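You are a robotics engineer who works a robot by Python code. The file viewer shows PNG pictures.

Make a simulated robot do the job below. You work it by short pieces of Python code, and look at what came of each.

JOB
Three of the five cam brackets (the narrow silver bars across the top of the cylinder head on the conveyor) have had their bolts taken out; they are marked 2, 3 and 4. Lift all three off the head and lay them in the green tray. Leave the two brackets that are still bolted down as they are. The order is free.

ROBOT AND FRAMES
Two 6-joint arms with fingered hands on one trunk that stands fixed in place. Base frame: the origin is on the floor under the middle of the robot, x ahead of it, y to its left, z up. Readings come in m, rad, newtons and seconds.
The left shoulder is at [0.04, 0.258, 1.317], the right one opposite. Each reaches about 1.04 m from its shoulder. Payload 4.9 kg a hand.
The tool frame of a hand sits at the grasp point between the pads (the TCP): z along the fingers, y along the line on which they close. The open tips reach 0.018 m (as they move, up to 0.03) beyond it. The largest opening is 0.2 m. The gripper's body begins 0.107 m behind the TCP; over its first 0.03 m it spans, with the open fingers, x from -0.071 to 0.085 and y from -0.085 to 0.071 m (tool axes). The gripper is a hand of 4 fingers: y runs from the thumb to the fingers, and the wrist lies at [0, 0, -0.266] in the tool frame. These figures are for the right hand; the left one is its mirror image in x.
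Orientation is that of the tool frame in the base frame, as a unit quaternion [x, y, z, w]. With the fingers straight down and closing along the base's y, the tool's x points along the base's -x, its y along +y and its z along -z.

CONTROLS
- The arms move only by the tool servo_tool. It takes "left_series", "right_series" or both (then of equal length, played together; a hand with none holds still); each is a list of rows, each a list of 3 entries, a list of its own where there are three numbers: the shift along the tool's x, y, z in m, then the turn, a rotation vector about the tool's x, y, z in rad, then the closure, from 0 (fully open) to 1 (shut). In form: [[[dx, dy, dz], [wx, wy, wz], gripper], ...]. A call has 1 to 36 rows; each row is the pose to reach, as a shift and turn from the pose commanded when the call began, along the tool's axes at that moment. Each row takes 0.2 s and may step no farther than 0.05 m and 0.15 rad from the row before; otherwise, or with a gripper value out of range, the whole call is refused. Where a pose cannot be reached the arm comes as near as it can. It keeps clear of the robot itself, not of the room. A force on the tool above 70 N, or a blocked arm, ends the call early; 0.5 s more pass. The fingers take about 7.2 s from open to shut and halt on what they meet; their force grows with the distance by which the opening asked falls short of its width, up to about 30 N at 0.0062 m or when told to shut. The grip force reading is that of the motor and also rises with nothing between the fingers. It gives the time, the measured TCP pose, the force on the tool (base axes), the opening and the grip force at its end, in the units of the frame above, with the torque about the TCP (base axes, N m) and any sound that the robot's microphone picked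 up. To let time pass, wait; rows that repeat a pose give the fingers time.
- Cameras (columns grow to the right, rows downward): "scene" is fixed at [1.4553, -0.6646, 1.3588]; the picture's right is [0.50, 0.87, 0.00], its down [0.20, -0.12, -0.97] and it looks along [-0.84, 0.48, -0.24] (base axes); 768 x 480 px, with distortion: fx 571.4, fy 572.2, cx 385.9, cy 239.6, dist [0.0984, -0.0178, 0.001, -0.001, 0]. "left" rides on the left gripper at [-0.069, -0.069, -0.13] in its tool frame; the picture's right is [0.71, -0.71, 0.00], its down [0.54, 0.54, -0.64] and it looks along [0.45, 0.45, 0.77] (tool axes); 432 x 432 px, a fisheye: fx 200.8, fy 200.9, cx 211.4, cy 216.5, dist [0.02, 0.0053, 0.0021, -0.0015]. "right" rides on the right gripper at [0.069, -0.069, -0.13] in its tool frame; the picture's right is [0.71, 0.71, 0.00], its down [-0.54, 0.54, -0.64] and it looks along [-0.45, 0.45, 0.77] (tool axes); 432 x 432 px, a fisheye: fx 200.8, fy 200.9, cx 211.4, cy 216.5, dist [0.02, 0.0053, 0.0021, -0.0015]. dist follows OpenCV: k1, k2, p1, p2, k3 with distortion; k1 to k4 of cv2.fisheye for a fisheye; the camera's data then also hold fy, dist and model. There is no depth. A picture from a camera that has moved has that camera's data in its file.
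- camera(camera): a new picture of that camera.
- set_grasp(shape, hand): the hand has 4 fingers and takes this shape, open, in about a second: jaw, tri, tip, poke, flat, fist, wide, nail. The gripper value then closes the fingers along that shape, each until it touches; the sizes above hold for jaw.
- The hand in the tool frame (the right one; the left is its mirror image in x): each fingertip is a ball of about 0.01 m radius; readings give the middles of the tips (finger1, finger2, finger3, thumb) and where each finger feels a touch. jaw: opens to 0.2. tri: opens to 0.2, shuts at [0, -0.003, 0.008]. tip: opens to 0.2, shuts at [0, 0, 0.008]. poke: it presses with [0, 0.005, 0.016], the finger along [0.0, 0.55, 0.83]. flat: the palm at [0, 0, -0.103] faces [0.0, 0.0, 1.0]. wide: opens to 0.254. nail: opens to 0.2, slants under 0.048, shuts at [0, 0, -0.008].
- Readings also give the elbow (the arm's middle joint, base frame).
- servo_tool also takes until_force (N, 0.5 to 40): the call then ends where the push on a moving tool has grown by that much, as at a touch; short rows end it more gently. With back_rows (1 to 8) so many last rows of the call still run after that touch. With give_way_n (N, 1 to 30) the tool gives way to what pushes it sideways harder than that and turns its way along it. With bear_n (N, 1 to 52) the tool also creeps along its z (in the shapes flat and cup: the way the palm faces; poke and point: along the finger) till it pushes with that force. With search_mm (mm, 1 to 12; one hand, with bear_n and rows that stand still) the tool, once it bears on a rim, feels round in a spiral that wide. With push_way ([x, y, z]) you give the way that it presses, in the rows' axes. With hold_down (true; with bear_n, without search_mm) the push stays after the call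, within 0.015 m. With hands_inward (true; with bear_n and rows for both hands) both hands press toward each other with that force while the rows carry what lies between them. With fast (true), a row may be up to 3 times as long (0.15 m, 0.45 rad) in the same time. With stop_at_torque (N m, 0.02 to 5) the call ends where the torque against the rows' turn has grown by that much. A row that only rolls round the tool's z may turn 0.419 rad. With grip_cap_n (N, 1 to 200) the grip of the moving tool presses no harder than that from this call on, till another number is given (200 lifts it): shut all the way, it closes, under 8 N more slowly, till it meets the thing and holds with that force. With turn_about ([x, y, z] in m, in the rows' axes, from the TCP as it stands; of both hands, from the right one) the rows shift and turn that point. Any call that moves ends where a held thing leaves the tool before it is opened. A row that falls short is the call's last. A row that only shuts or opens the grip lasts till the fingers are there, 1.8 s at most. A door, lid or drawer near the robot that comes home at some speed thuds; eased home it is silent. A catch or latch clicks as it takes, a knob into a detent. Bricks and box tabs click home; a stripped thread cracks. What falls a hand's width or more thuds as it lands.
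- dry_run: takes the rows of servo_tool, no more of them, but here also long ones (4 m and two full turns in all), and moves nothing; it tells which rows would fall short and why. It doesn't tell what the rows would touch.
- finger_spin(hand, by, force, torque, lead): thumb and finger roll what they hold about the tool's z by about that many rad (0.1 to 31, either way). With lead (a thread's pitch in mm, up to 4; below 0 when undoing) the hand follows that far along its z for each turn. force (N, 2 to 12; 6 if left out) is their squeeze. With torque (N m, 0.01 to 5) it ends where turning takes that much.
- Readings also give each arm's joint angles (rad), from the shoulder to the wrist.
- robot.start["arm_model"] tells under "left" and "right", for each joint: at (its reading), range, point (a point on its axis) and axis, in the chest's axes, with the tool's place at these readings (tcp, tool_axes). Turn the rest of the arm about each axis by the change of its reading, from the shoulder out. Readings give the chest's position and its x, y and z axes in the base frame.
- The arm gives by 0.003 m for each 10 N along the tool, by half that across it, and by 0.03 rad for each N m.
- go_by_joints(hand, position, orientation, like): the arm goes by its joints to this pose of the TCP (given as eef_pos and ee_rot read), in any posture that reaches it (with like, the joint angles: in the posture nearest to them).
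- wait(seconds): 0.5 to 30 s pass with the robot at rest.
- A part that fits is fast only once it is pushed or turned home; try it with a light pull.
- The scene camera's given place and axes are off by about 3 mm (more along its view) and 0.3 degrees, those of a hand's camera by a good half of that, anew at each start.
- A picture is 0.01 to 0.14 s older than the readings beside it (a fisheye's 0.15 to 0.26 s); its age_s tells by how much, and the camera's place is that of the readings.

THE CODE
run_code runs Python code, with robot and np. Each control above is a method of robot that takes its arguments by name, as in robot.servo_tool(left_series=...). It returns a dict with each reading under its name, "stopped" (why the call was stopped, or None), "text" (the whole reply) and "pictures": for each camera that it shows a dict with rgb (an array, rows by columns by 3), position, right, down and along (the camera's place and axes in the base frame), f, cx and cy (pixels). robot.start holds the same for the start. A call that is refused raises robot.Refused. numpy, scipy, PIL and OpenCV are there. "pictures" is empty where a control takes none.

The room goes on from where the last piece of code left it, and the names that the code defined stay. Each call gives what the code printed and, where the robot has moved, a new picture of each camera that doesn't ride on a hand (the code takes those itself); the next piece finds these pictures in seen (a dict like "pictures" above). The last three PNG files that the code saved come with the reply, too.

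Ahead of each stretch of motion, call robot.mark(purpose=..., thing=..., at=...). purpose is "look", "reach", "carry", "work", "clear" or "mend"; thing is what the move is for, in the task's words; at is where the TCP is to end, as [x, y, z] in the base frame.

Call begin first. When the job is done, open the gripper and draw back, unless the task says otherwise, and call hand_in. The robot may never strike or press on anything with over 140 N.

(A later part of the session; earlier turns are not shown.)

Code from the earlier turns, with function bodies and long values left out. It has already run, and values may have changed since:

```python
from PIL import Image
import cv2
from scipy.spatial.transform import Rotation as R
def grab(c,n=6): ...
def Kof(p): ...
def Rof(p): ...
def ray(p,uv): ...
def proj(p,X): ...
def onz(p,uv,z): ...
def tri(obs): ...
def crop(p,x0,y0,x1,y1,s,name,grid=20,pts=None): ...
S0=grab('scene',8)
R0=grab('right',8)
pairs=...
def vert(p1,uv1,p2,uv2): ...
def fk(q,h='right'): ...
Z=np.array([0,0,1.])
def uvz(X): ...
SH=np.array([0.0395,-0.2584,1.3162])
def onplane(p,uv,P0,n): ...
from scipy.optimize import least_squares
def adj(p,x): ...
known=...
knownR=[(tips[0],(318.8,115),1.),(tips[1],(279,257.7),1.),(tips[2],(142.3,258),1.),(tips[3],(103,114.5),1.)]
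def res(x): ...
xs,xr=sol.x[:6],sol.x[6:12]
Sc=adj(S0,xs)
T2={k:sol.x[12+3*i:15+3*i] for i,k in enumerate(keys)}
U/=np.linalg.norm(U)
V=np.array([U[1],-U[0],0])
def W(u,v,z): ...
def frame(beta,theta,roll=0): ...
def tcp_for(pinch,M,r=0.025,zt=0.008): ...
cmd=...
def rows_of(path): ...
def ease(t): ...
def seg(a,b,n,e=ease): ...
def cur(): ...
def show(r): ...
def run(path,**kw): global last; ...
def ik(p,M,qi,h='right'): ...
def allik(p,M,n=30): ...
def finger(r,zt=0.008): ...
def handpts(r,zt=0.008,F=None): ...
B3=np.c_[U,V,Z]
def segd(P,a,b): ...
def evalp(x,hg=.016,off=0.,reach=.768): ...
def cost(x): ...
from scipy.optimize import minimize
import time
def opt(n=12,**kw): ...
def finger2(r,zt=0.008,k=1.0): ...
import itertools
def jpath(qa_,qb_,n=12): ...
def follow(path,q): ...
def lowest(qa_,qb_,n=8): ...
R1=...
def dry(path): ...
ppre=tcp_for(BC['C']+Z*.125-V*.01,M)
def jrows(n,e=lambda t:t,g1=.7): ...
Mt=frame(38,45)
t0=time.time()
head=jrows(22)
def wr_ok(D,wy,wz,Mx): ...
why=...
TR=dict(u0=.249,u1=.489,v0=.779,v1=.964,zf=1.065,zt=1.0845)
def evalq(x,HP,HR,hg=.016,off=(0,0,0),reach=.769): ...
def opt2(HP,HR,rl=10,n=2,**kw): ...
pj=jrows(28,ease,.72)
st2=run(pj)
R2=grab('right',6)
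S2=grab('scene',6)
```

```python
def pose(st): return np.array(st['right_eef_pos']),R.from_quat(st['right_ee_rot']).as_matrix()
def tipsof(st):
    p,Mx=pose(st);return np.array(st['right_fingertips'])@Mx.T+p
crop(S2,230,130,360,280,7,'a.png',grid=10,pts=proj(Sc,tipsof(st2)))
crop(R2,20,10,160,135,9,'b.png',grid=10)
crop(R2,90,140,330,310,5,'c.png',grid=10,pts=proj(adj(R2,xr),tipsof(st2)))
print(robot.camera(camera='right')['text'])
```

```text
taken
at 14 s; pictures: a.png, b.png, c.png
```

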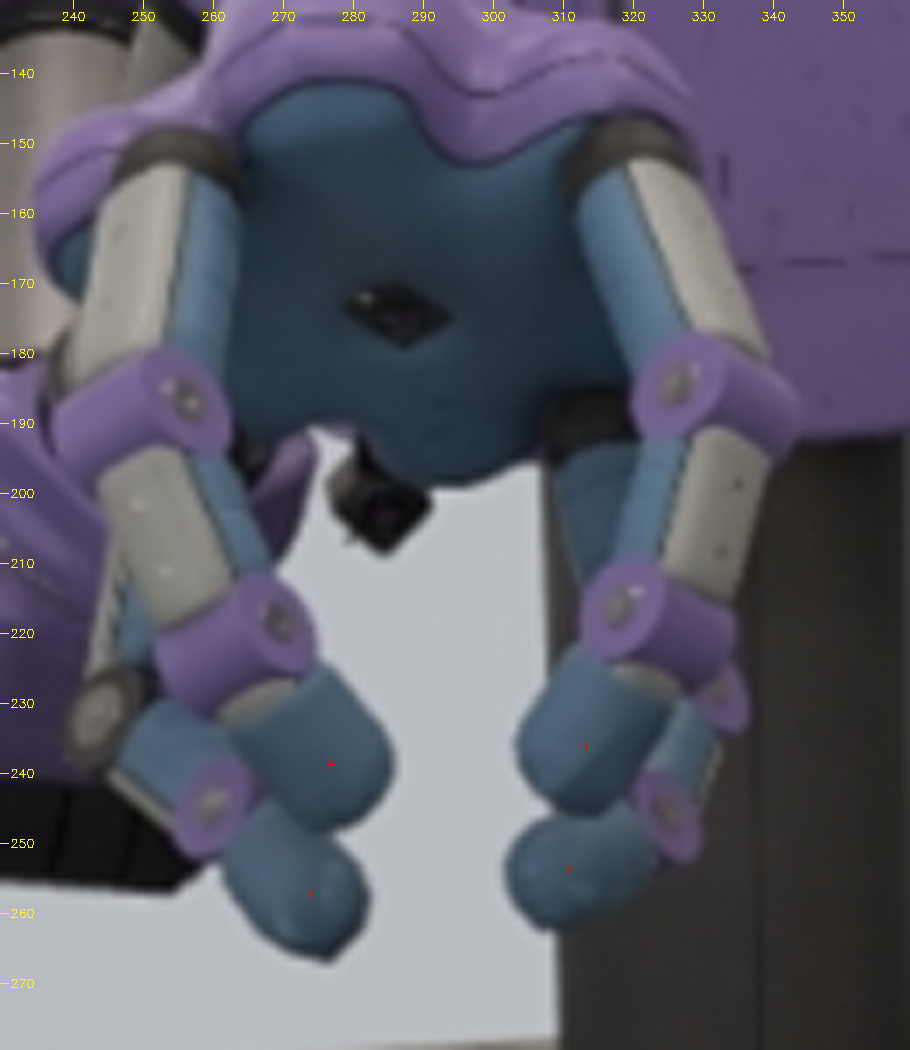

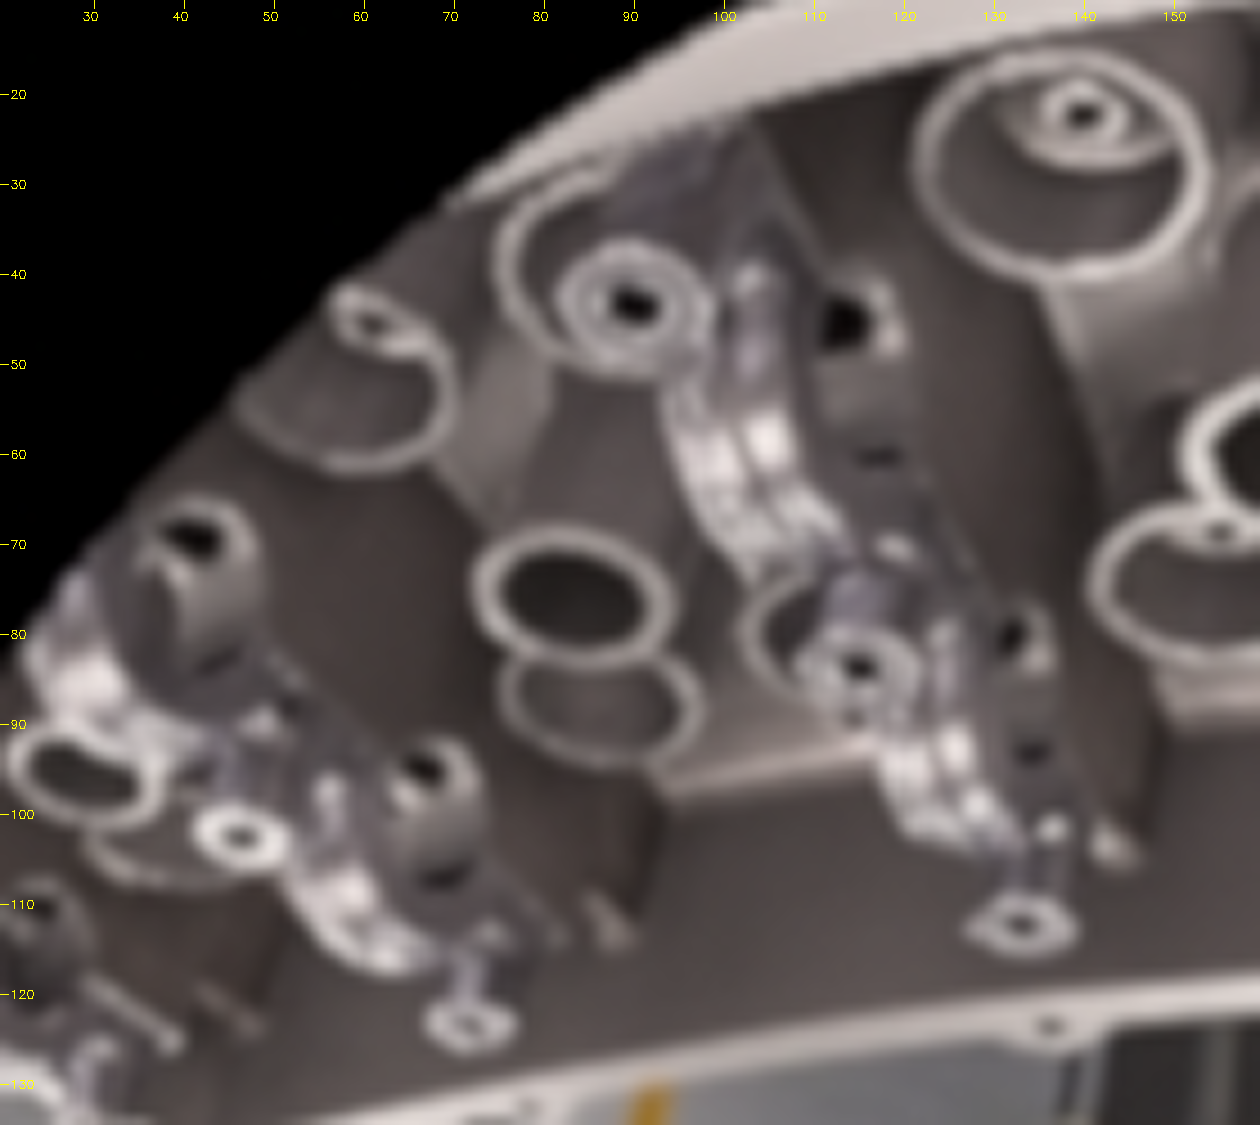

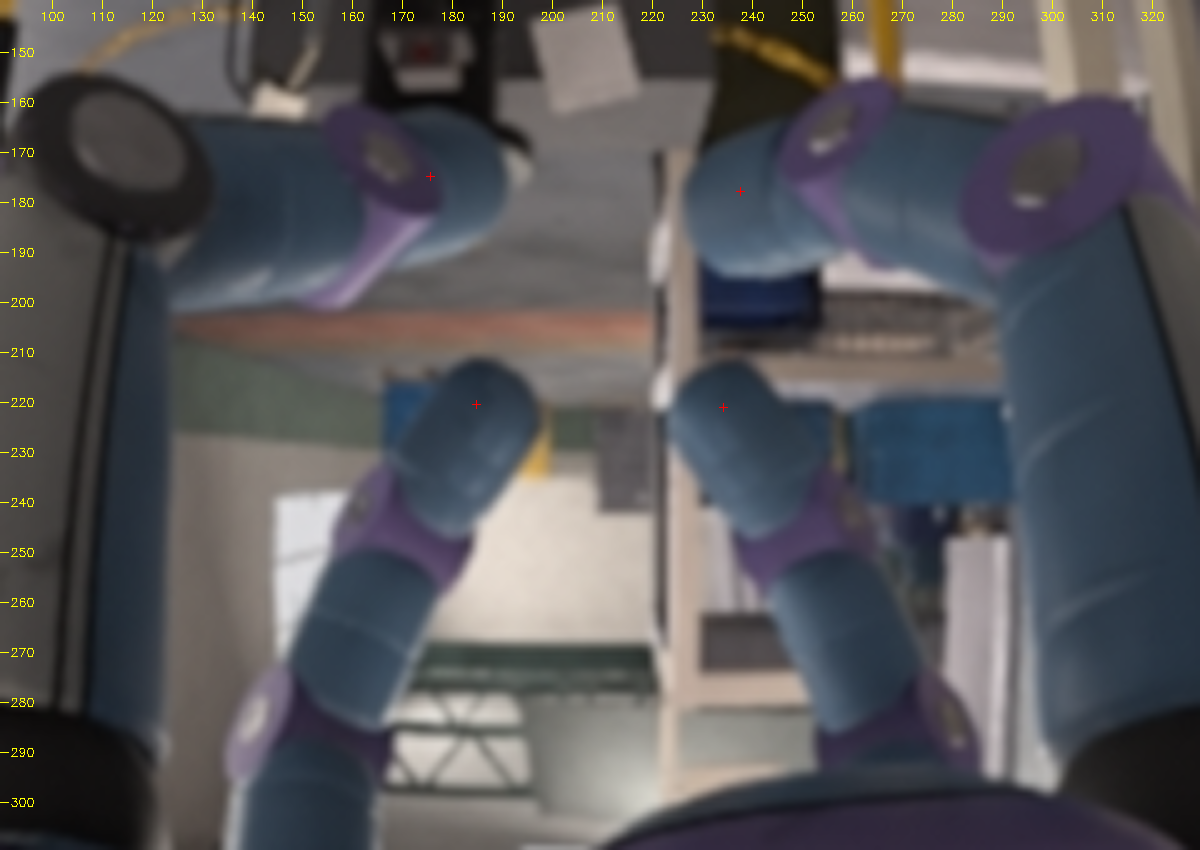

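```python
OB={k:[('S',S0,a,.5),('R',R0,b,.8)] for k,(a,b) in pairs.items()}
for k,a in {'A1':(115.6,367.3),'B1':(210.3,357),'C1':(297.3,347.6),'f2':(192,411),'f3':(289,398.5),'f4':(413.5,383.3),'hood':(621,346)}.items():OB[k]=[('S',S0,a,.5)]
for k,b in {'C0':(211.5,25.3),'C1':(211.4,74.6),'C2':(211.5,107.7),'B0':(89.8,43.5),'B1':(115,83.6),'B2':(133,112.3),'A1':(46.4,102.5),'A2':(71.7,123.3),'t4':(258.8,60.4),'t3':(163.8,60.6),'t2':(83,75.7),'f2':(136.3,123.6),'f3':(199.3,119.8),'f4':(290.3,124),'hood':(389.5,164)}.items():OB[k].append(('R',R2,b,.5))
OB['hood'].append(('R',R1,(361.5,96),.7))
t2_=tipsof(st2)
KN=[('S',S0,X,uv,sg) for X,uv,sg in known]+[('R',R0,X,uv,sg) for X,uv,sg in knownR]
KN+=[('S',S0,t2_[0],(310,254.3),1),('S',S0,t2_[1],(312.7,236.5),1),('S',S0,t2_[2],(276.7,238.7),1),('S',S0,t2_[3],(273.8,257.5),1),('R',R2,t2_[1],(235.3,222.3),1.2),('R',R2,t2_[2],(185.7,222),1.2)]
def BA():
    global xs,xr,Sc,T2
    ks=list(OB);X0=np.concatenate([tri([(o[1],o[2]) for o in OB[k]])[0] for k in ks])
    def res(x):
        cache={}
        def cam(c,p):
            if id(p) not in cache:cache[id(p)]=adj(p,x[:6] if c=='S' else x[6:12])
            return cache[id(p)]
        o=[x[:3]/[.003,.003,.005],x[3:6]/.0052,x[6:9]/.0018,x[9:12]/.003]
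        for c,p,X,uv,sg in KN:o.append((proj(cam(c,p),X)[0]-uv)/sg)
        for i,k in enumerate(ks):
            for c,p,uv,sg in OB[k]:o.append((proj(cam(c,p),x[12+3*i:15+3*i])[0]-uv)/sg)
        return np.concatenate(o)
    s=least_squares(res,np.r_[np.zeros(12),X0],x_scale=.003,loss='soft_l1',f_scale=2)
    xs,xr=s.x[:6],s.x[6:12];Sc=adj(S0,xs);T2={k:s.x[12+3*i:15+3*i] for i,k in enumerate(ks)}
    print(xs,xr,s.cost,np.abs(s.fun).max())
BA()
for k in sorted(T2):print(k,uvz(T2[k]))
def rect(p,O,e1,e2,r1,r2,s,name=None,step=.01):
    a=np.arange(r1[0],r1[1],s);b=np.arange(r2[1],r2[0],-s);A,Bm=np.meshgrid(a,b)
    uv=proj(p,O+A.reshape(-1,1)*e1+Bm.reshape(-1,1)*e2).reshape(*A.shape,2).astype(np.float32)
    im=cv2.remap(p['rgb'],uv[...,0],uv[...,1],cv2.INTER_CUBIC);im=(255*(im/255.)**.75).astype(np.uint8)
    for x in np.arange(np.ceil(r1[0]/step)*step,r1[1],step):
        X=int((x-r1[0])/s);cv2.line(im,(X,0),(X,8),(255,255,0),1);cv2.putText(im,'%d'%round(x*1000),(X-12,20),0,.4,(255,255,0),1)
    for y in np.arange(np.ceil(r2[0]/step)*step,r2[1],step):
        Y=int((r2[1]-y)/s);cv2.line(im,(0,Y),(8,Y),(255,255,0),1);cv2.putText(im,'%d'%round(y*1000),(10,Y+4),0,.4,(255,255,0),1)
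    if name:Image.fromarray(im).save(name)
    return im
R2c=adj(R2,xr)
ims=[rect(R2c,T2[k+'1']+U*.007,V,Z,(-.085,.085),(-.04,.02),.00015) for k in 'BA']+[rect(Sc,T2['A1']-U*.1,V,Z,(-.085,.085),(-.04,.02),.00015)]
Image.fromarray(np.vstack(ims)).save('a.png')
rect(R2c,T2['C1'],V,U,(-.085,.085),(-.04,.04),.00015,'b.png');
p2,M2=pose(st2)
for nm,uv,ax in [('th pip',(115,169.5),M2[:,0]),('th dip',(166,171),M2[:,0]),('f1 pip',(299,174),-M2[:,1]),('f1 dip',(255.5,165.5),-M2[:,1])]:
    print(nm,(onplane(R2c,uv,p2+ax*.012,ax)-p2)@M2)
for nm,a,b in [('th pip',(243,232.5),(115,169.5)),('th dip',(260,245),(166,171)),('f1 pip',(333,228),(299,174)),('f1 dip',(325,246),(255.5,165.5))]:
    X,e=tri([(Sc,a),(R2c,b)]);print(nm,(X-p2)@M2,e)
print(finger2(.031,.006,1.9),finger2(.031,.006,1.5))
```

```text
[ 0.0011  0.003  -0.0027 -0.0069  0.0006 -0.0051] [-0.0003 -0.0022  0.0008 -0.0031  0.0032 -0.003 ] 19.88200894561118 2.26684367218175
A0 [-0.3909  0.8201  1.0357]
A1 [-0.3906  0.8841  1.0363]
A2 [-0.3906  0.9469  1.0358]
B0 [-0.2841  0.8206  1.0361]
B1 [-0.2838  0.8832  1.036 ]
B2 [-0.2836  0.9461  1.036 ]
C0 [-0.1761  0.8201  1.0361]
C1 [-0.1759  0.8825  1.0364]
C2 [-0.1756  0.9456  1.0364]
f2 [-0.2965  0.9928  1.0263]
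f3 [-0.1944  0.9924  1.0263]
f4 [-0.0486  0.9908  1.0263]
hood [0.2047 1.0174 1.0618]
r1 [-0.4122  0.7967  1.0257]
r2 [-0.297   0.7962  1.0258]
r3 [-0.1952  0.7949  1.0257]
t1 [-0.4421  0.8837  1.0082]
t2 [-0.3369  0.8836  1.0075]
t3 [-0.2296  0.8833  1.0081]
t4 [-0.1221  0.8827  1.0079]
th pip [ 0.012  -0.0721 -0.0507]
th dip [ 0.012  -0.0485 -0.0219]
f1 pip [ 0.0693 -0.012  -0.0514]
f1 dip [ 0.0513 -0.012  -0.0183]
th pip [-0.0029 -0.0747 -0.0437] [array([4.7, 3.9]), array([-11.5,  10.1])]
th dip [ 0.004  -0.0512 -0.0193] [array([5.1, 1.7]), array([-10.3,   3.7])]
f1 pip [ 0.0704  0.0067 -0.0396] [array([-3.7,  4.6]), array([10. , 11.1])]
f1 dip [ 0.0522  0.0011 -0.0088] [array([-5. ,  3.2]), array([10.1,  5.9])]
[[ 0.057  -0.11  ]
 [ 0.0683 -0.0464]
 [ 0.0514 -0.0085]
 [ 0.031   0.006 ]] [[ 0.057  -0.11  ]
 [ 0.0699 -0.0467]
 [ 0.0499 -0.0104]
 [ 0.031   0.006 ]]
at 14 s; pictures: a.png, b.png
```

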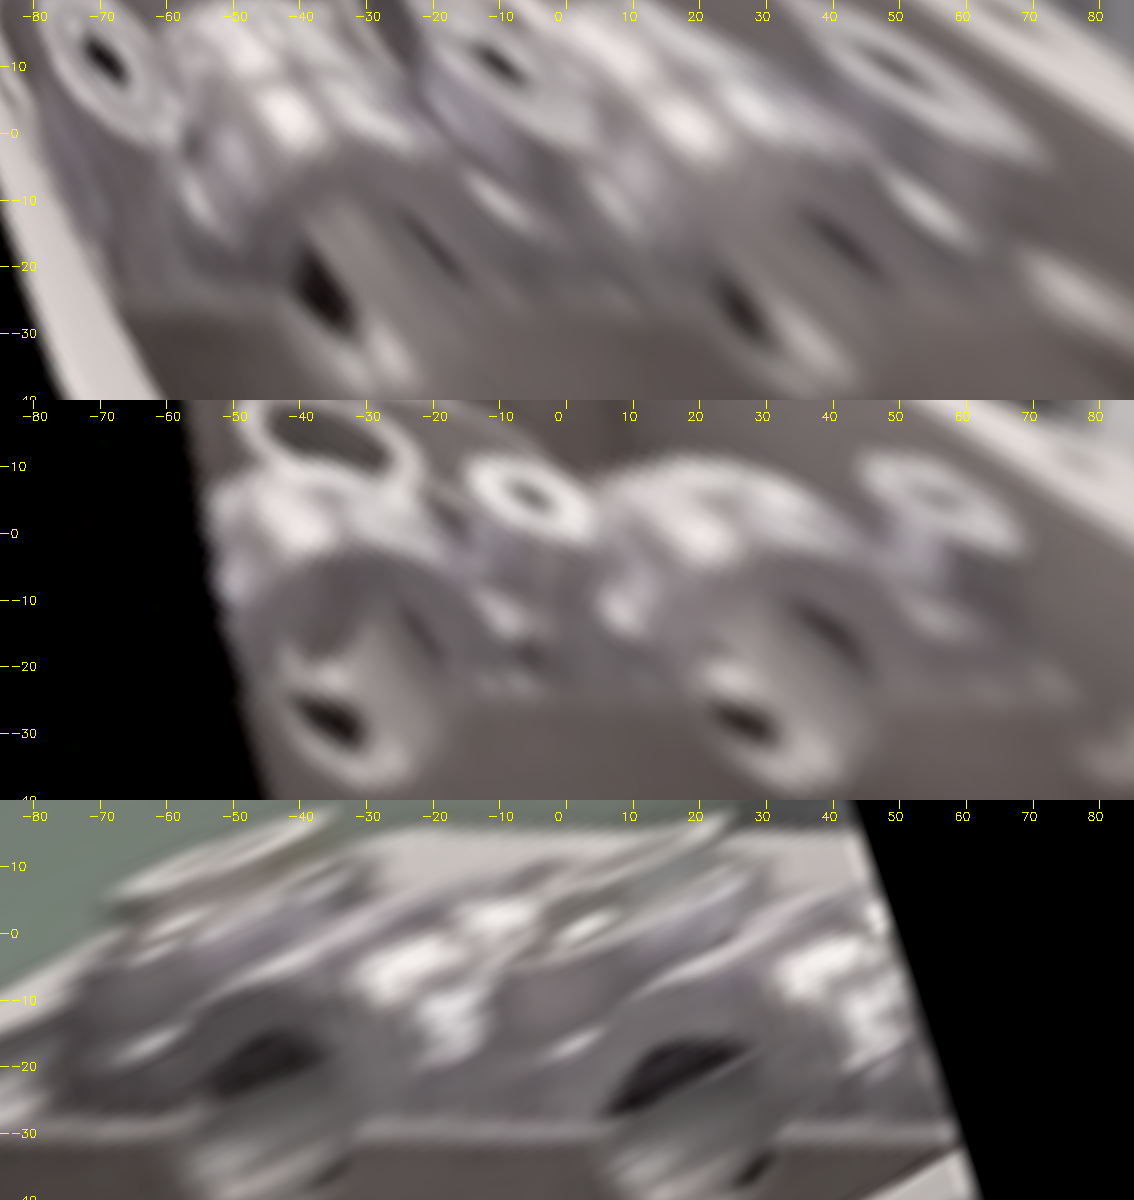

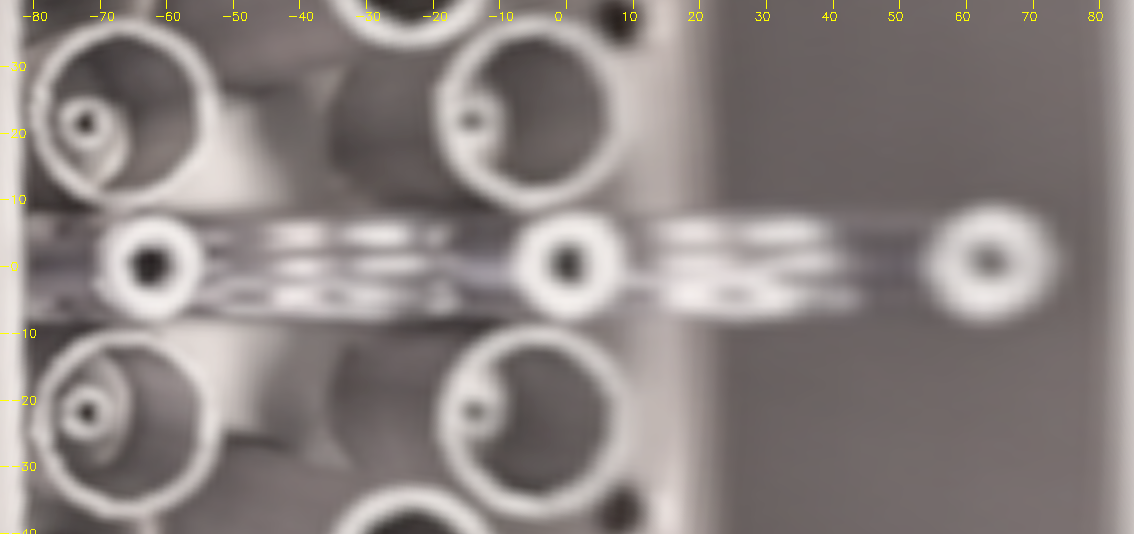

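```python
zh=T2['hood'][2]
for uv in [(554,282),(627,326),(684,272)]: print('tray bottom',uvz(onz(Sc,uv,zh)))
for h_ in (.021,.023):
  for uv in [(554,268.5),(628,310),(685,260),(768,299)]: print('tray top',uvz(onz(Sc,uv,zh+h_)))
def handpts2(r):
    F=finger2(r,.006,1.35);P=[];Rr=[]
    rad=[.013,.0115,.0105,.0105]
    for i in (0,1,2):
        for t in np.linspace(0,1,6)[1:]:
            a=F[i]*(1-t)+F[i+1]*t;P.append([a[0],0,a[1]]);Rr.append(rad[i]*(1-t)+rad[i+1]*t)
    for i,rr in ((1,.011),(2,.0095)):
        for s in (-.005,.005):P.append([F[i][0],s,F[i][1]]);Rr.append(rr)
    P=np.array(P);return np.r_[P,np.c_[P[:,1],-P[:,0],P[:,2]]],np.r_[Rr,Rr]
TR=dict(u0=.251,u1=.491,v0=.779,v1=.963,zf=1.0645,zt=1.084)
def eval1(x,off,prev,HP,HR,hg=.016,reach=.769):
    u,v,b,t,ro=x;c=[]
    cs=np.array([[TR['u0'],TR['v0']],[TR['u1'],TR['v0']],[TR['u1'],TR['v1']],[TR['u0'],TR['v1']]])
    M=frame(b,t,ro);p=tcp_for(W(u,v,TR['zf']+hg+.0085*abs(np.sin(np.radians(ro)))),M,.027,.006)
    w=p-M[:,2]*.266-SH;D=np.linalg.norm(w);lim=[reach-D,.249+1.1*(D-.768)-w[1]]
    P=(HP@M.T+p)@B3;h=np.array([np.sin(np.radians(b)),np.cos(np.radians(b))]);ce=np.array([u,v])+off*h+np.array([h[1],-h[0]])*hg*np.sin(np.radians(ro));e=np.array([ce-.063*h,ce+.063*h])
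    c+=list(np.array([e[:,0].min()-TR['u0'],TR['u1']-e[:,0].max(),e[:,1].min()-TR['v0'],TR['v1']-e[:,1].max()])-.0085-.003)
    c.append((P[:,2]-HR).min()-TR['zf']+.002)
    for j in (0,3):c.append((np.hypot(segd(P[:,:2],cs[j],cs[(j+1)%4]),np.maximum(P[:,2]-TR['zt'],0))-HR).min())
    for a in prev:
        c.append((np.hypot(segd(P[:,:2],*a)-.004,np.maximum(P[:,2]-TR['zf']-.018,0))-HR-.0045).min())
        c.append(segd(np.linspace(e[0],e[1],9),*a).min()-.017)
    return c,lim,e
def evalq(x,HP,HR,off,**kw):
    C=[];L=[];prev=[]
    for i in range(3):
        c,l,e=eval1(x[5*i:5*i+5],off[i],prev,HP,HR,**kw);C+=c;L+=l;prev.append(e)
    return np.array(C),np.array(L)
hp,hr=handpts2(.029)
for rl in [0.01,8,15]:
    for off in [(0,0,0),(.031,.031,.031),(.031,.031,0),(.031,0,0)]:
        o=opt2(hp,hr,rl=rl,off=off,n=3)
        for c,x in o[:1]:print(rl,off,round(c,4),np.round(x,3).tolist())
```

```text
tray bottom [0.2524 0.7759 1.0618]
tray bottom [0.2514 0.9635 1.0618]
tray bottom [0.4977 0.7702 1.0618]
tray top [0.2544 0.7693 1.0828]
tray top [0.2529 0.9602 1.0828]
tray top [0.4978 0.7686 1.0828]
tray top [0.4659 0.959  1.0828]
tray top [0.2509 0.7753 1.0848]
tray top [0.2494 0.9648 1.0848]
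tray top [0.4925 0.7746 1.0848]
tray top [0.4609 0.9635 1.0848]
0.01 (0, 0, 0) -0.007 [0.301, 0.915, 46.729, 55.0, 0.01, 0.317, 0.867, 42.226, 42.61, -0.01, 0.368, 0.829, 60.021, 46.49, 0.01]
0.01 (0.031, 0.031, 0.031) -0.0067 [0.352, 0.874, 46.709, 51.119, 0.003, 0.298, 0.876, 64.54, 55.0, 0.01, 0.34, 0.823, 57.672, 40.408, -0.002]
0.01 (0.031, 0.031, 0) -0.0067 [0.351, 0.88, 47.209, 52.684, 0.007, 0.298, 0.882, 64.064, 55.0, 0.01, 0.33, 0.823, 55.41, 37.808, 0.003]
0.01 (0.031, 0, 0) -0.0067 [0.293, 0.89, 52.506, 54.978, 0.01, 0.374, 0.836, 59.208, 49.347, 0.01, 0.297, 0.84, 41.018, 33.801, 0.01]
8 (0, 0, 0) -0.0017 [0.372, 0.832, 51.718, 47.549, 8.0, 0.317, 0.904, 56.584, 53.775, -8.0, 0.311, 0.85, 34.89, 37.684, 5.136]
8 (0.031, 0.031, 0.031) -0.0006 [0.3, 0.881, 57.358, 43.442, -8.0, 0.345, 0.825, 46.411, 39.779, 8.0, 0.297, 0.833, 50.913, 32.537, -3.04]
8 (0.031, 0.031, 0) 0.0003 [0.361, 0.835, 48.339, 45.073, 8.0, 0.304, 0.887, 50.147, 44.395, -8.0, 0.307, 0.838, 45.011, 35.126, -0.159]
8 (0.031, 0, 0) 0.0009 [0.377, 0.864, 46.542, 54.98, 7.921, 0.312, 0.896, 47.73, 47.64, -8.0, 0.329, 0.839, 42.266, 38.941, 5.448]
15 (0, 0, 0) 0.0013 [0.382, 0.836, 48.269, 50.151, 12.629, 0.315, 0.908, 51.529, 51.43, -11.11, 0.309, 0.841, 45.98, 35.926, -0.933]
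15 (0.031, 0.031, 0.031) 0.0033 [0.365, 0.828, 42.519, 43.257, 14.98, 0.297, 0.892, 61.645, 43.276, -15.0, 0.315, 0.849, 46.687, 38.382, -1.866]
15 (0.031, 0.031, 0) 0.0027 [0.37, 0.827, 44.216, 44.753, 15.0, 0.298, 0.897, 59.451, 44.56, -14.999, 0.339, 0.869, 28.246, 44.753, 15.0]
15 (0.031, 0, 0) 0.0025 [0.373, 0.827, 44.869, 45.342, 14.973, 0.316, 0.9, 51.07, 49.318, -10.297, 0.323, 0.838, 45.92, 38.207, 3.998]
at 14 s; pictures: none, as the robot has not moved
```

```python
def pinch_of(st):
    t=tipsof(st);return (t[0]+t[3])/2
BC={k:(T2[k+'0']+T2[k+'1']+T2[k+'2'])/3 for k in 'ABC'}
sag=np.array([-0.0003,0.0005,-0.0015])
Mg=frame(0.2,50)
G=tcp_for(BC['C']-Z*.0075,Mg,.026,.006)-sag
robot.mark(purpose='reach',thing='loose cam bracket nearest the tray',at=G.tolist())
st3=run(seg(cur(),(G+Z*.028+U*.001,Mg,.72),8))
R3=grab('right',6);S3=grab('scene',6)
print((tipsof(st3)-BC['C'])@B3)
crop(R3,110,70,320,250,5,'a.png',grid=10,pts=proj(adj(R3,xr),list(T2.values())+list(tipsof(st3))))
crop(S3,230,270,370,400,7,'b.png',grid=10,pts=proj(Sc,list(T2.values())+list(tipsof(st3))))
```

```text
time_s: 15.6
right_eef_pos: [0.8057, -0.4184, 1.0769]
right_ee_rot: [0.462, 0.78, 0.105, 0.408]
right_ft_force: [-0.4, 0.1, -0.6]
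right_torque: [0.04, -0.02, 0.02]
right_grip_width: 0.0579
right_finger_force: 0.0
right_shape: jaw
right_fingertips: [[0.0376, 0.001, 0.0088], [0.0008, 0.0362, 0.0082], [-0.0375, -0.0005, 0.008], [0.0004, -0.0379, 0.0076]]
right_joint angles: [0.599, 0.267, 0.0, 1.606, 0.529, -1.625, -0.056]
right_elbow: [0.2702, -0.3554, 1.0381]
right joints allow a turn about the tool's z of: [2.967, -2.793]
stopped None err [0.0009 0.0008 0.0006] [ 0.0016  0.0022 -0.0013]
[[ 0.0289 -0.0018  0.0152]
 [ 0.0278  0.0306  0.0545]
 [-0.0252  0.0313  0.0554]
 [-0.0249 -0.0033  0.015 ]]
at 16 s; pictures: scene, a.png, b.png
```

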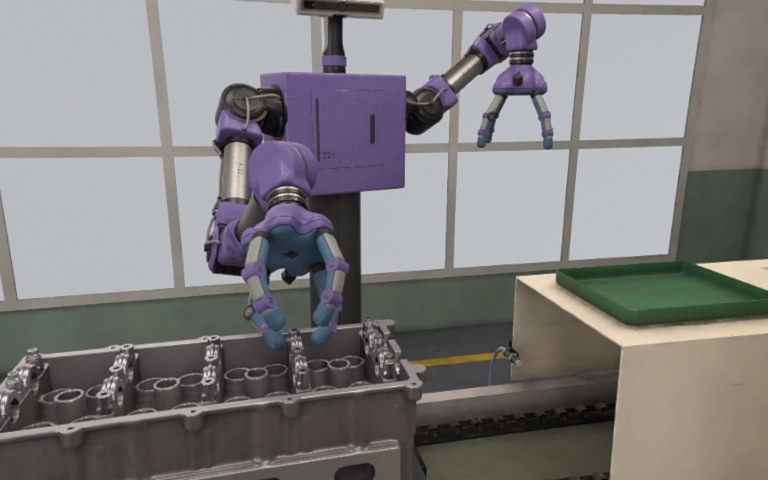

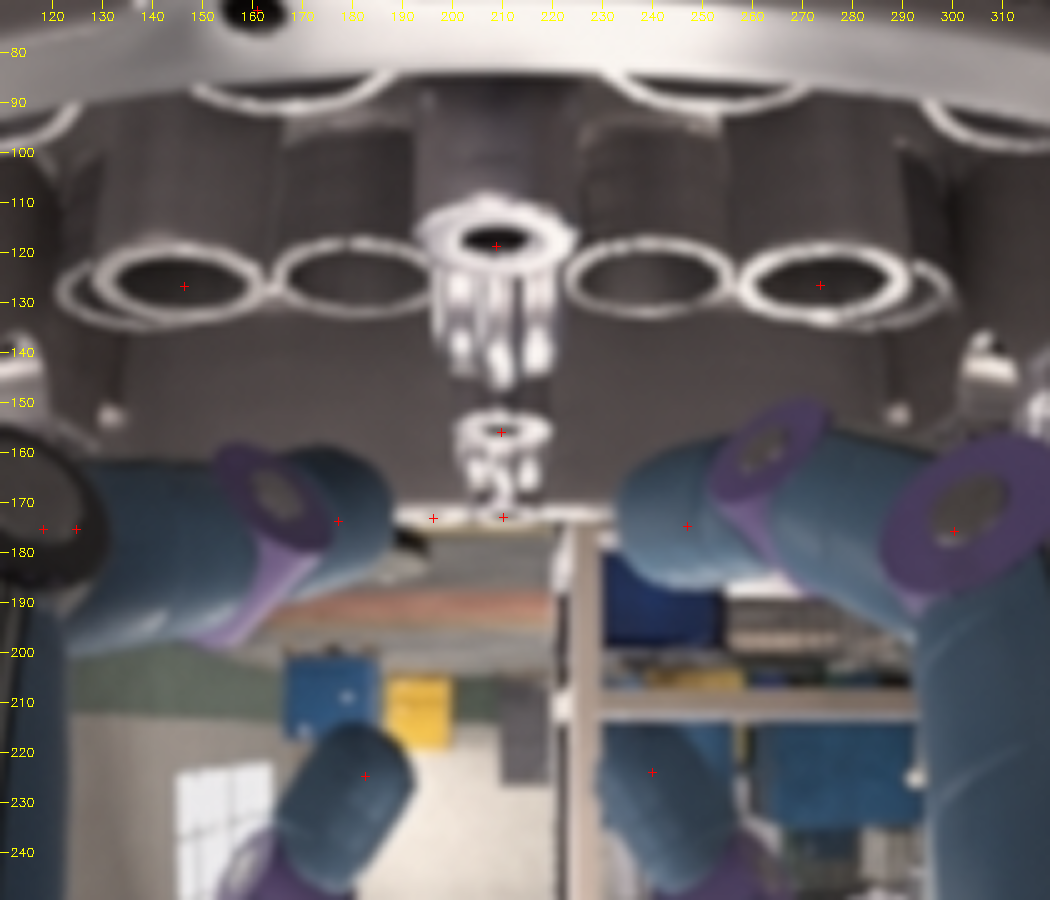

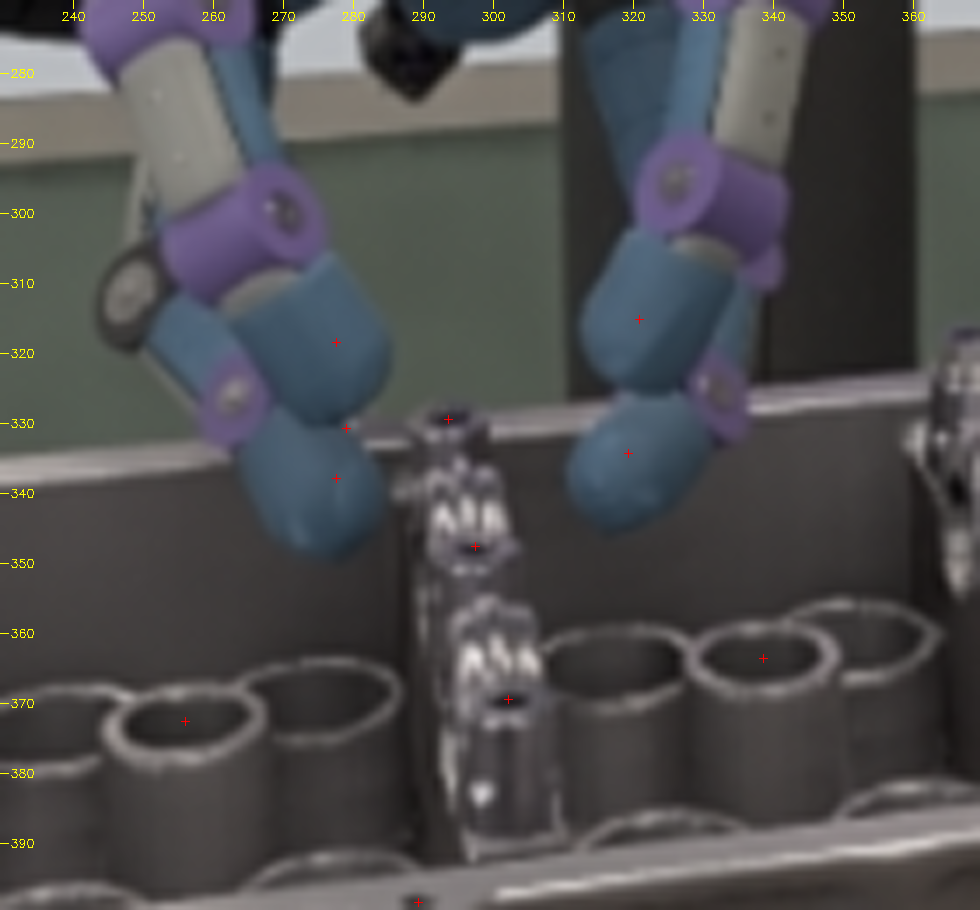

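```python
G=cmd['p']+W(-.0017,-.0027,-.0277)
robot.mark(purpose='reach',thing='loose cam bracket nearest the tray',at=G.tolist())
r=run(seg(cur(),(G,Mg,.77),6),until_force=8)
print((tipsof(r)-BC['C'])@B3)
if not r['stopped']:
    r=run([(G,Mg,.885)],grip_cap_n=20)
    print((tipsof(r)-BC['C'])@B3)
def look(st,sbox=(230,280,370,410)):
    global Rl,Sl
    Rl=grab('right',4);Sl=grab('scene',4)
    crop(Rl,90,100,340,270,4,'a.png',grid=10,pts=proj(adj(Rl,xr),tipsof(st)))
    crop(Sl,*sbox,max(2,int(1000/(sbox[2]-sbox[0]))),'b.png',grid=10 if sbox[2]-sbox[0]<200 else 20,pts=proj(Sc,tipsof(st)))
look(r)
```

```text
time_s: 17.4
right_eef_pos: [0.8031, -0.4209, 1.048]
right_ee_rot: [0.462, 0.78, 0.105, 0.408]
right_ft_force: [-0.5, 0.6, 0.5]
right_torque: [-0.03, 0.01, 0.01]
right_grip_width: 0.0452
right_finger_force: 0.0
right_shape: jaw
right_fingertips: [[0.0314, 0.0004, 0.0079], [0.0003, 0.0325, 0.008], [-0.0318, -0.0002, 0.0082], [0.0006, -0.0331, 0.0082]]
right_joint angles: [0.553, 0.267, 0.0, 1.597, 0.499, -1.559, -0.073]
right_elbow: [0.2575, -0.3565, 1.0287]
right joints allow a turn about the tool's z of: [2.967, -2.793]
stopped None err [ 0.0013 -0.0009 -0.0006] [ 0.0016  0.0022 -0.0013]
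[[ 0.021  -0.0017 -0.0101]
 [ 0.0217  0.0272  0.024 ]
 [-0.0241  0.0272  0.0235]
 [-0.0245 -0.0026 -0.0118]]
time_s: 18.9
right_eef_pos: [0.8032, -0.4209, 1.0479]
right_ee_rot: [0.462, 0.78, 0.105, 0.408]
right_ft_force: [1.5, -1.2, 0.6]
right_mean force: [0.03, 0.04, -0.09]
right_torque: [0.03, -0.02, 0.04]
right_grip_width: 0.0266
right_finger_force: 14.2
right_shape: jaw
right_fingertips: [[0.0174, 0.0051, 0.0052], [0.0013, 0.0101, 0.0013], [-0.0097, -0.0013, 0.0017], [0.0009, -0.02, 0.0062]]
right_touch: [[0.0123, 0.0004, 0.0057], -, -, [0.0035, -0.0139, 0.0062]]
right_joint angles: [0.553, 0.267, 0.0, 1.597, 0.499, -1.559, -0.073]
right_elbow: [0.2575, -0.3565, 1.0287]
right joints allow a turn about the tool's z of: [2.967, -2.793]
stopped None err [ 0.0014 -0.0009 -0.0007] [ 0.0016  0.0022 -0.0013]
[[ 0.0144  0.0049  0.0016]
 [ 0.0066  0.0116  0.0155]
 [-0.0093  0.0117  0.015 ]
 [-0.015   0.0018 -0.0037]]
at 19 s; pictures: scene, a.png, b.png
```

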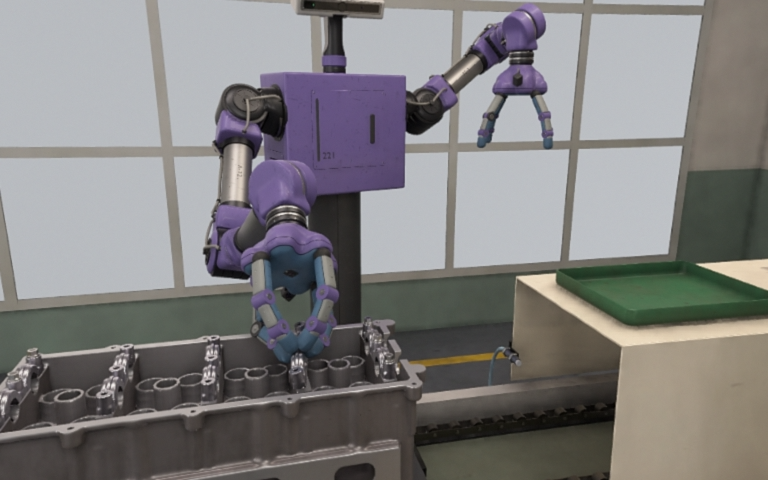

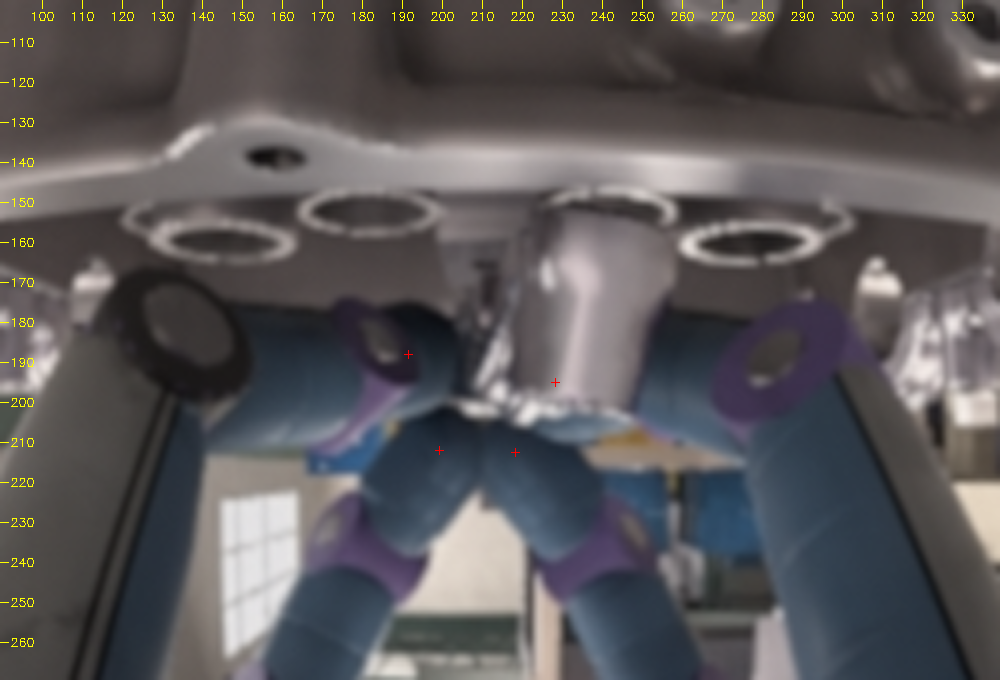

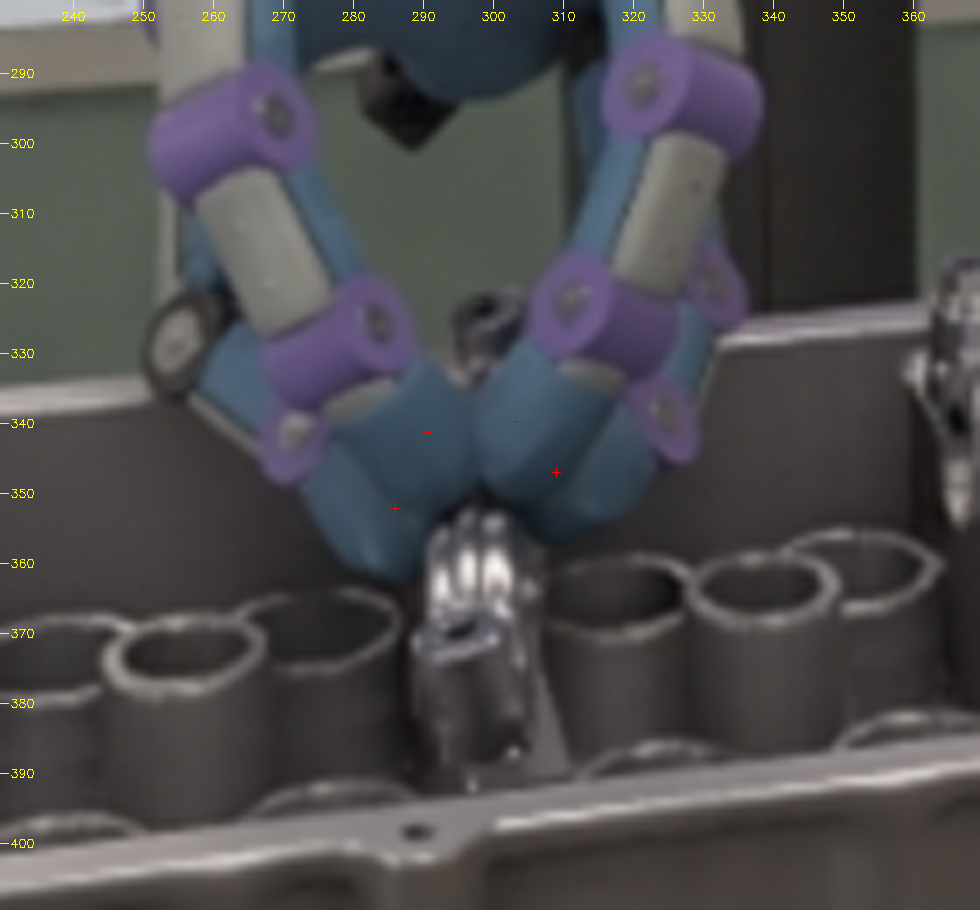

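```python
stg=r;Rg,Sg=Rl,Sl
robot.mark(purpose='carry',thing='first loose cam bracket to the green tray',at=tcp_for(W(.375,.835,1.083),frame(50,49)).tolist())
r=run(seg(cur(),(cmd['p']+Z*.045,Mg,.885),6))
look(r,(230,240,370,390))
```

```text
time_s: 20.5
right_eef_pos: [0.801, -0.4202, 1.0944]
right_ee_rot: [0.462, 0.78, 0.104, 0.409]
right_ft_force: [-0.3, 0.5, -0.8]
right_torque: [0.03, -0.01, 0.0]
right_grip_width: 0.0257
right_finger_force: 13.2
right_shape: jaw
right_fingertips: [[0.0189, 0.0031, 0.0056], [0.0015, 0.01, 0.0012], [-0.0082, -0.0014, 0.0004], [0.0001, -0.0199, 0.0066]]
right_touch: [[0.015, -0.0022, 0.0061], -, -, [0.0048, -0.0144, 0.0074]]
right_joint angles: [0.62, 0.274, 0.0, 1.621, 0.557, -1.674, -0.038]
right_elbow: [0.2776, -0.3593, 1.0439]
right joints allow a turn about the tool's z of: [2.967, -2.967]
stopped None err [-0.0008 -0.0002  0.0008] [-0.0008  0.0016 -0.0023]
at 21 s; pictures: scene, a.png, b.png
```

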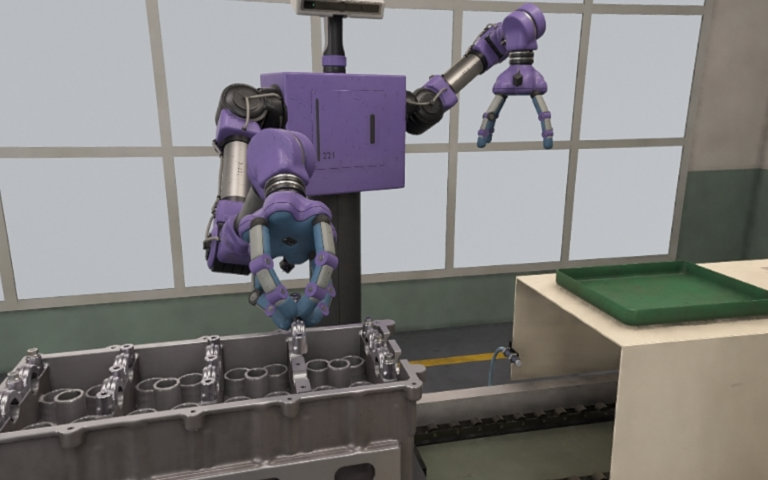

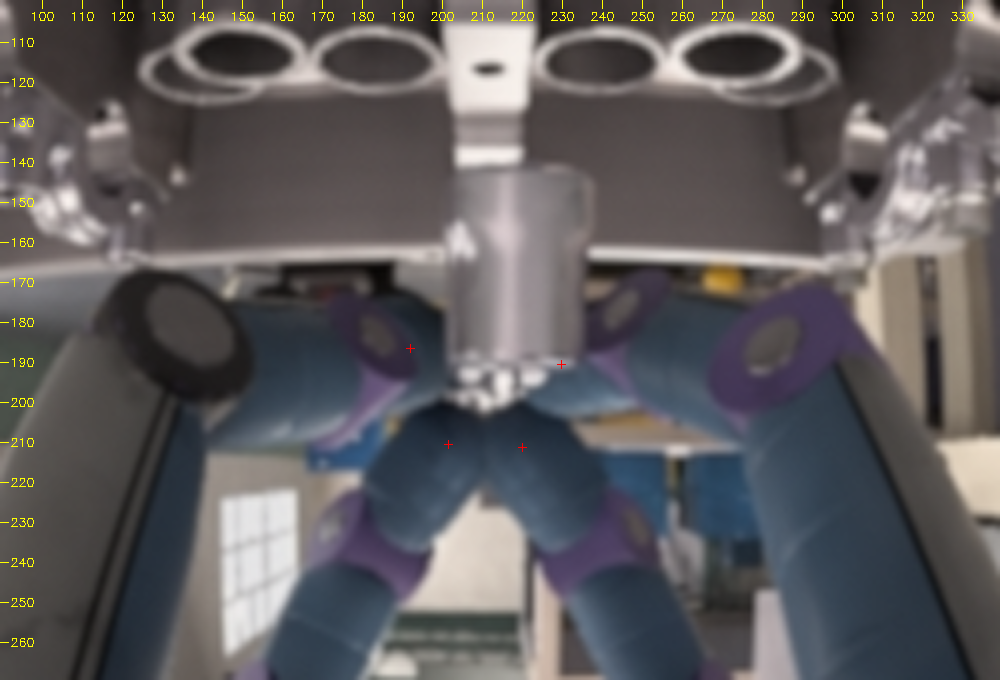

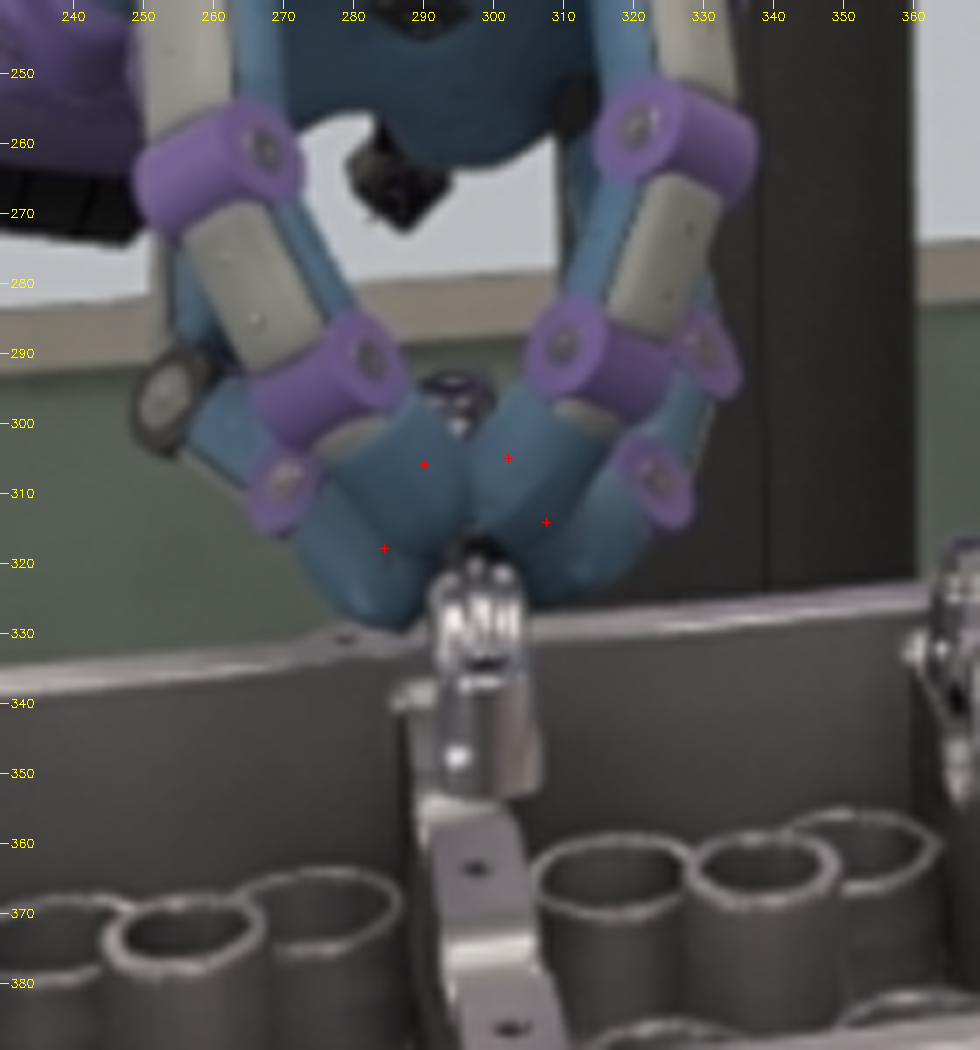

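```python
stl=r
def inhand(st,Rp,near_s,near_r,far_s,L=.1255):
    N,e=tri([(Sc,near_s),(adj(Rp,xr),near_r)]);d=ray(Sc,far_s);o=Sc['position']-N
    b=o@d;t=-b-np.sqrt(b*b-(o@o-L*L));Fa=Sc['position']+t*d;p,Mx=pose(st)
    ax=(Fa-N)/L;print('res',e,'near',uvz(N),'far',uvz(Fa),'heading',np.degrees(np.arctan2(ax@U,ax@V)),'slope',np.degrees(np.arcsin(ax[2])))
    print('tips rel. centre top',(tipsof(st)-(N+Fa)/2)@B3)
    return (N-p)@Mx,(Fa-p)@Mx
print(inhand(stg,Rg,(299.5,323),(233,201.5),(295.5,369.7)))
Nh,Fh=inhand(stl,Rl,(294.5,294.5),(218,189.5),(298.5,334.5));print(Nh,Fh)
print('seat',tri([(Sc,(297.3,363.8)),(adj(Rl,xr),(211.5,115.5))]))
ims=[]
for i in range(4):
    rr=robot.camera(camera='right');ims.append(rr['pictures']['right']['rgb'][130:240,160:270]);print(rr.get('time_s'),rr.get('right_fingertips'))
Image.fromarray(cv2.resize(np.hstack(ims),None,fx=3,fy=3,interpolation=cv2.INTER_CUBIC)).save('a.png')
```

```text
res [array([ 1. , -0.5]), array([-2.9, -1.2])] near [-0.1664  0.824   1.0472] far [-0.1836  0.9479  1.0381] heading -7.921762318019549 slope -4.138318062311766
tips rel. centre top [[ 0.0136  0.0017 -0.0047]
 [ 0.0058  0.0083  0.0092]
 [-0.0101  0.0085  0.0087]
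 [-0.0158 -0.0014 -0.0101]]
(array([ 0.038 , -0.0223, -0.0494]), array([-0.026 ,  0.0169,  0.0511]))
res [array([ 0.1, -0. ]), array([-0.3, -0.1])] near [-0.1733  0.8241  1.0893] far [-0.179   0.9493  1.0832] heading -2.6033579779307985 slope -2.7954380716013234
tips rel. centre top [[ 0.0145 -0.0026 -0.004 ]
 [ 0.0071  0.0051  0.012 ]
 [-0.0078  0.0037  0.0116]
 [-0.0151 -0.0037 -0.0069]]
[ 0.0342 -0.0286 -0.0449] [-0.0236  0.021   0.0549]
seat (array([ 0.8009, -0.4196,  1.0157]), [array([ 0.2, -0. ]), array([-0.3, -0. ])])
None None
None None
None None
None None
at 21 s; pictures: a.png
```

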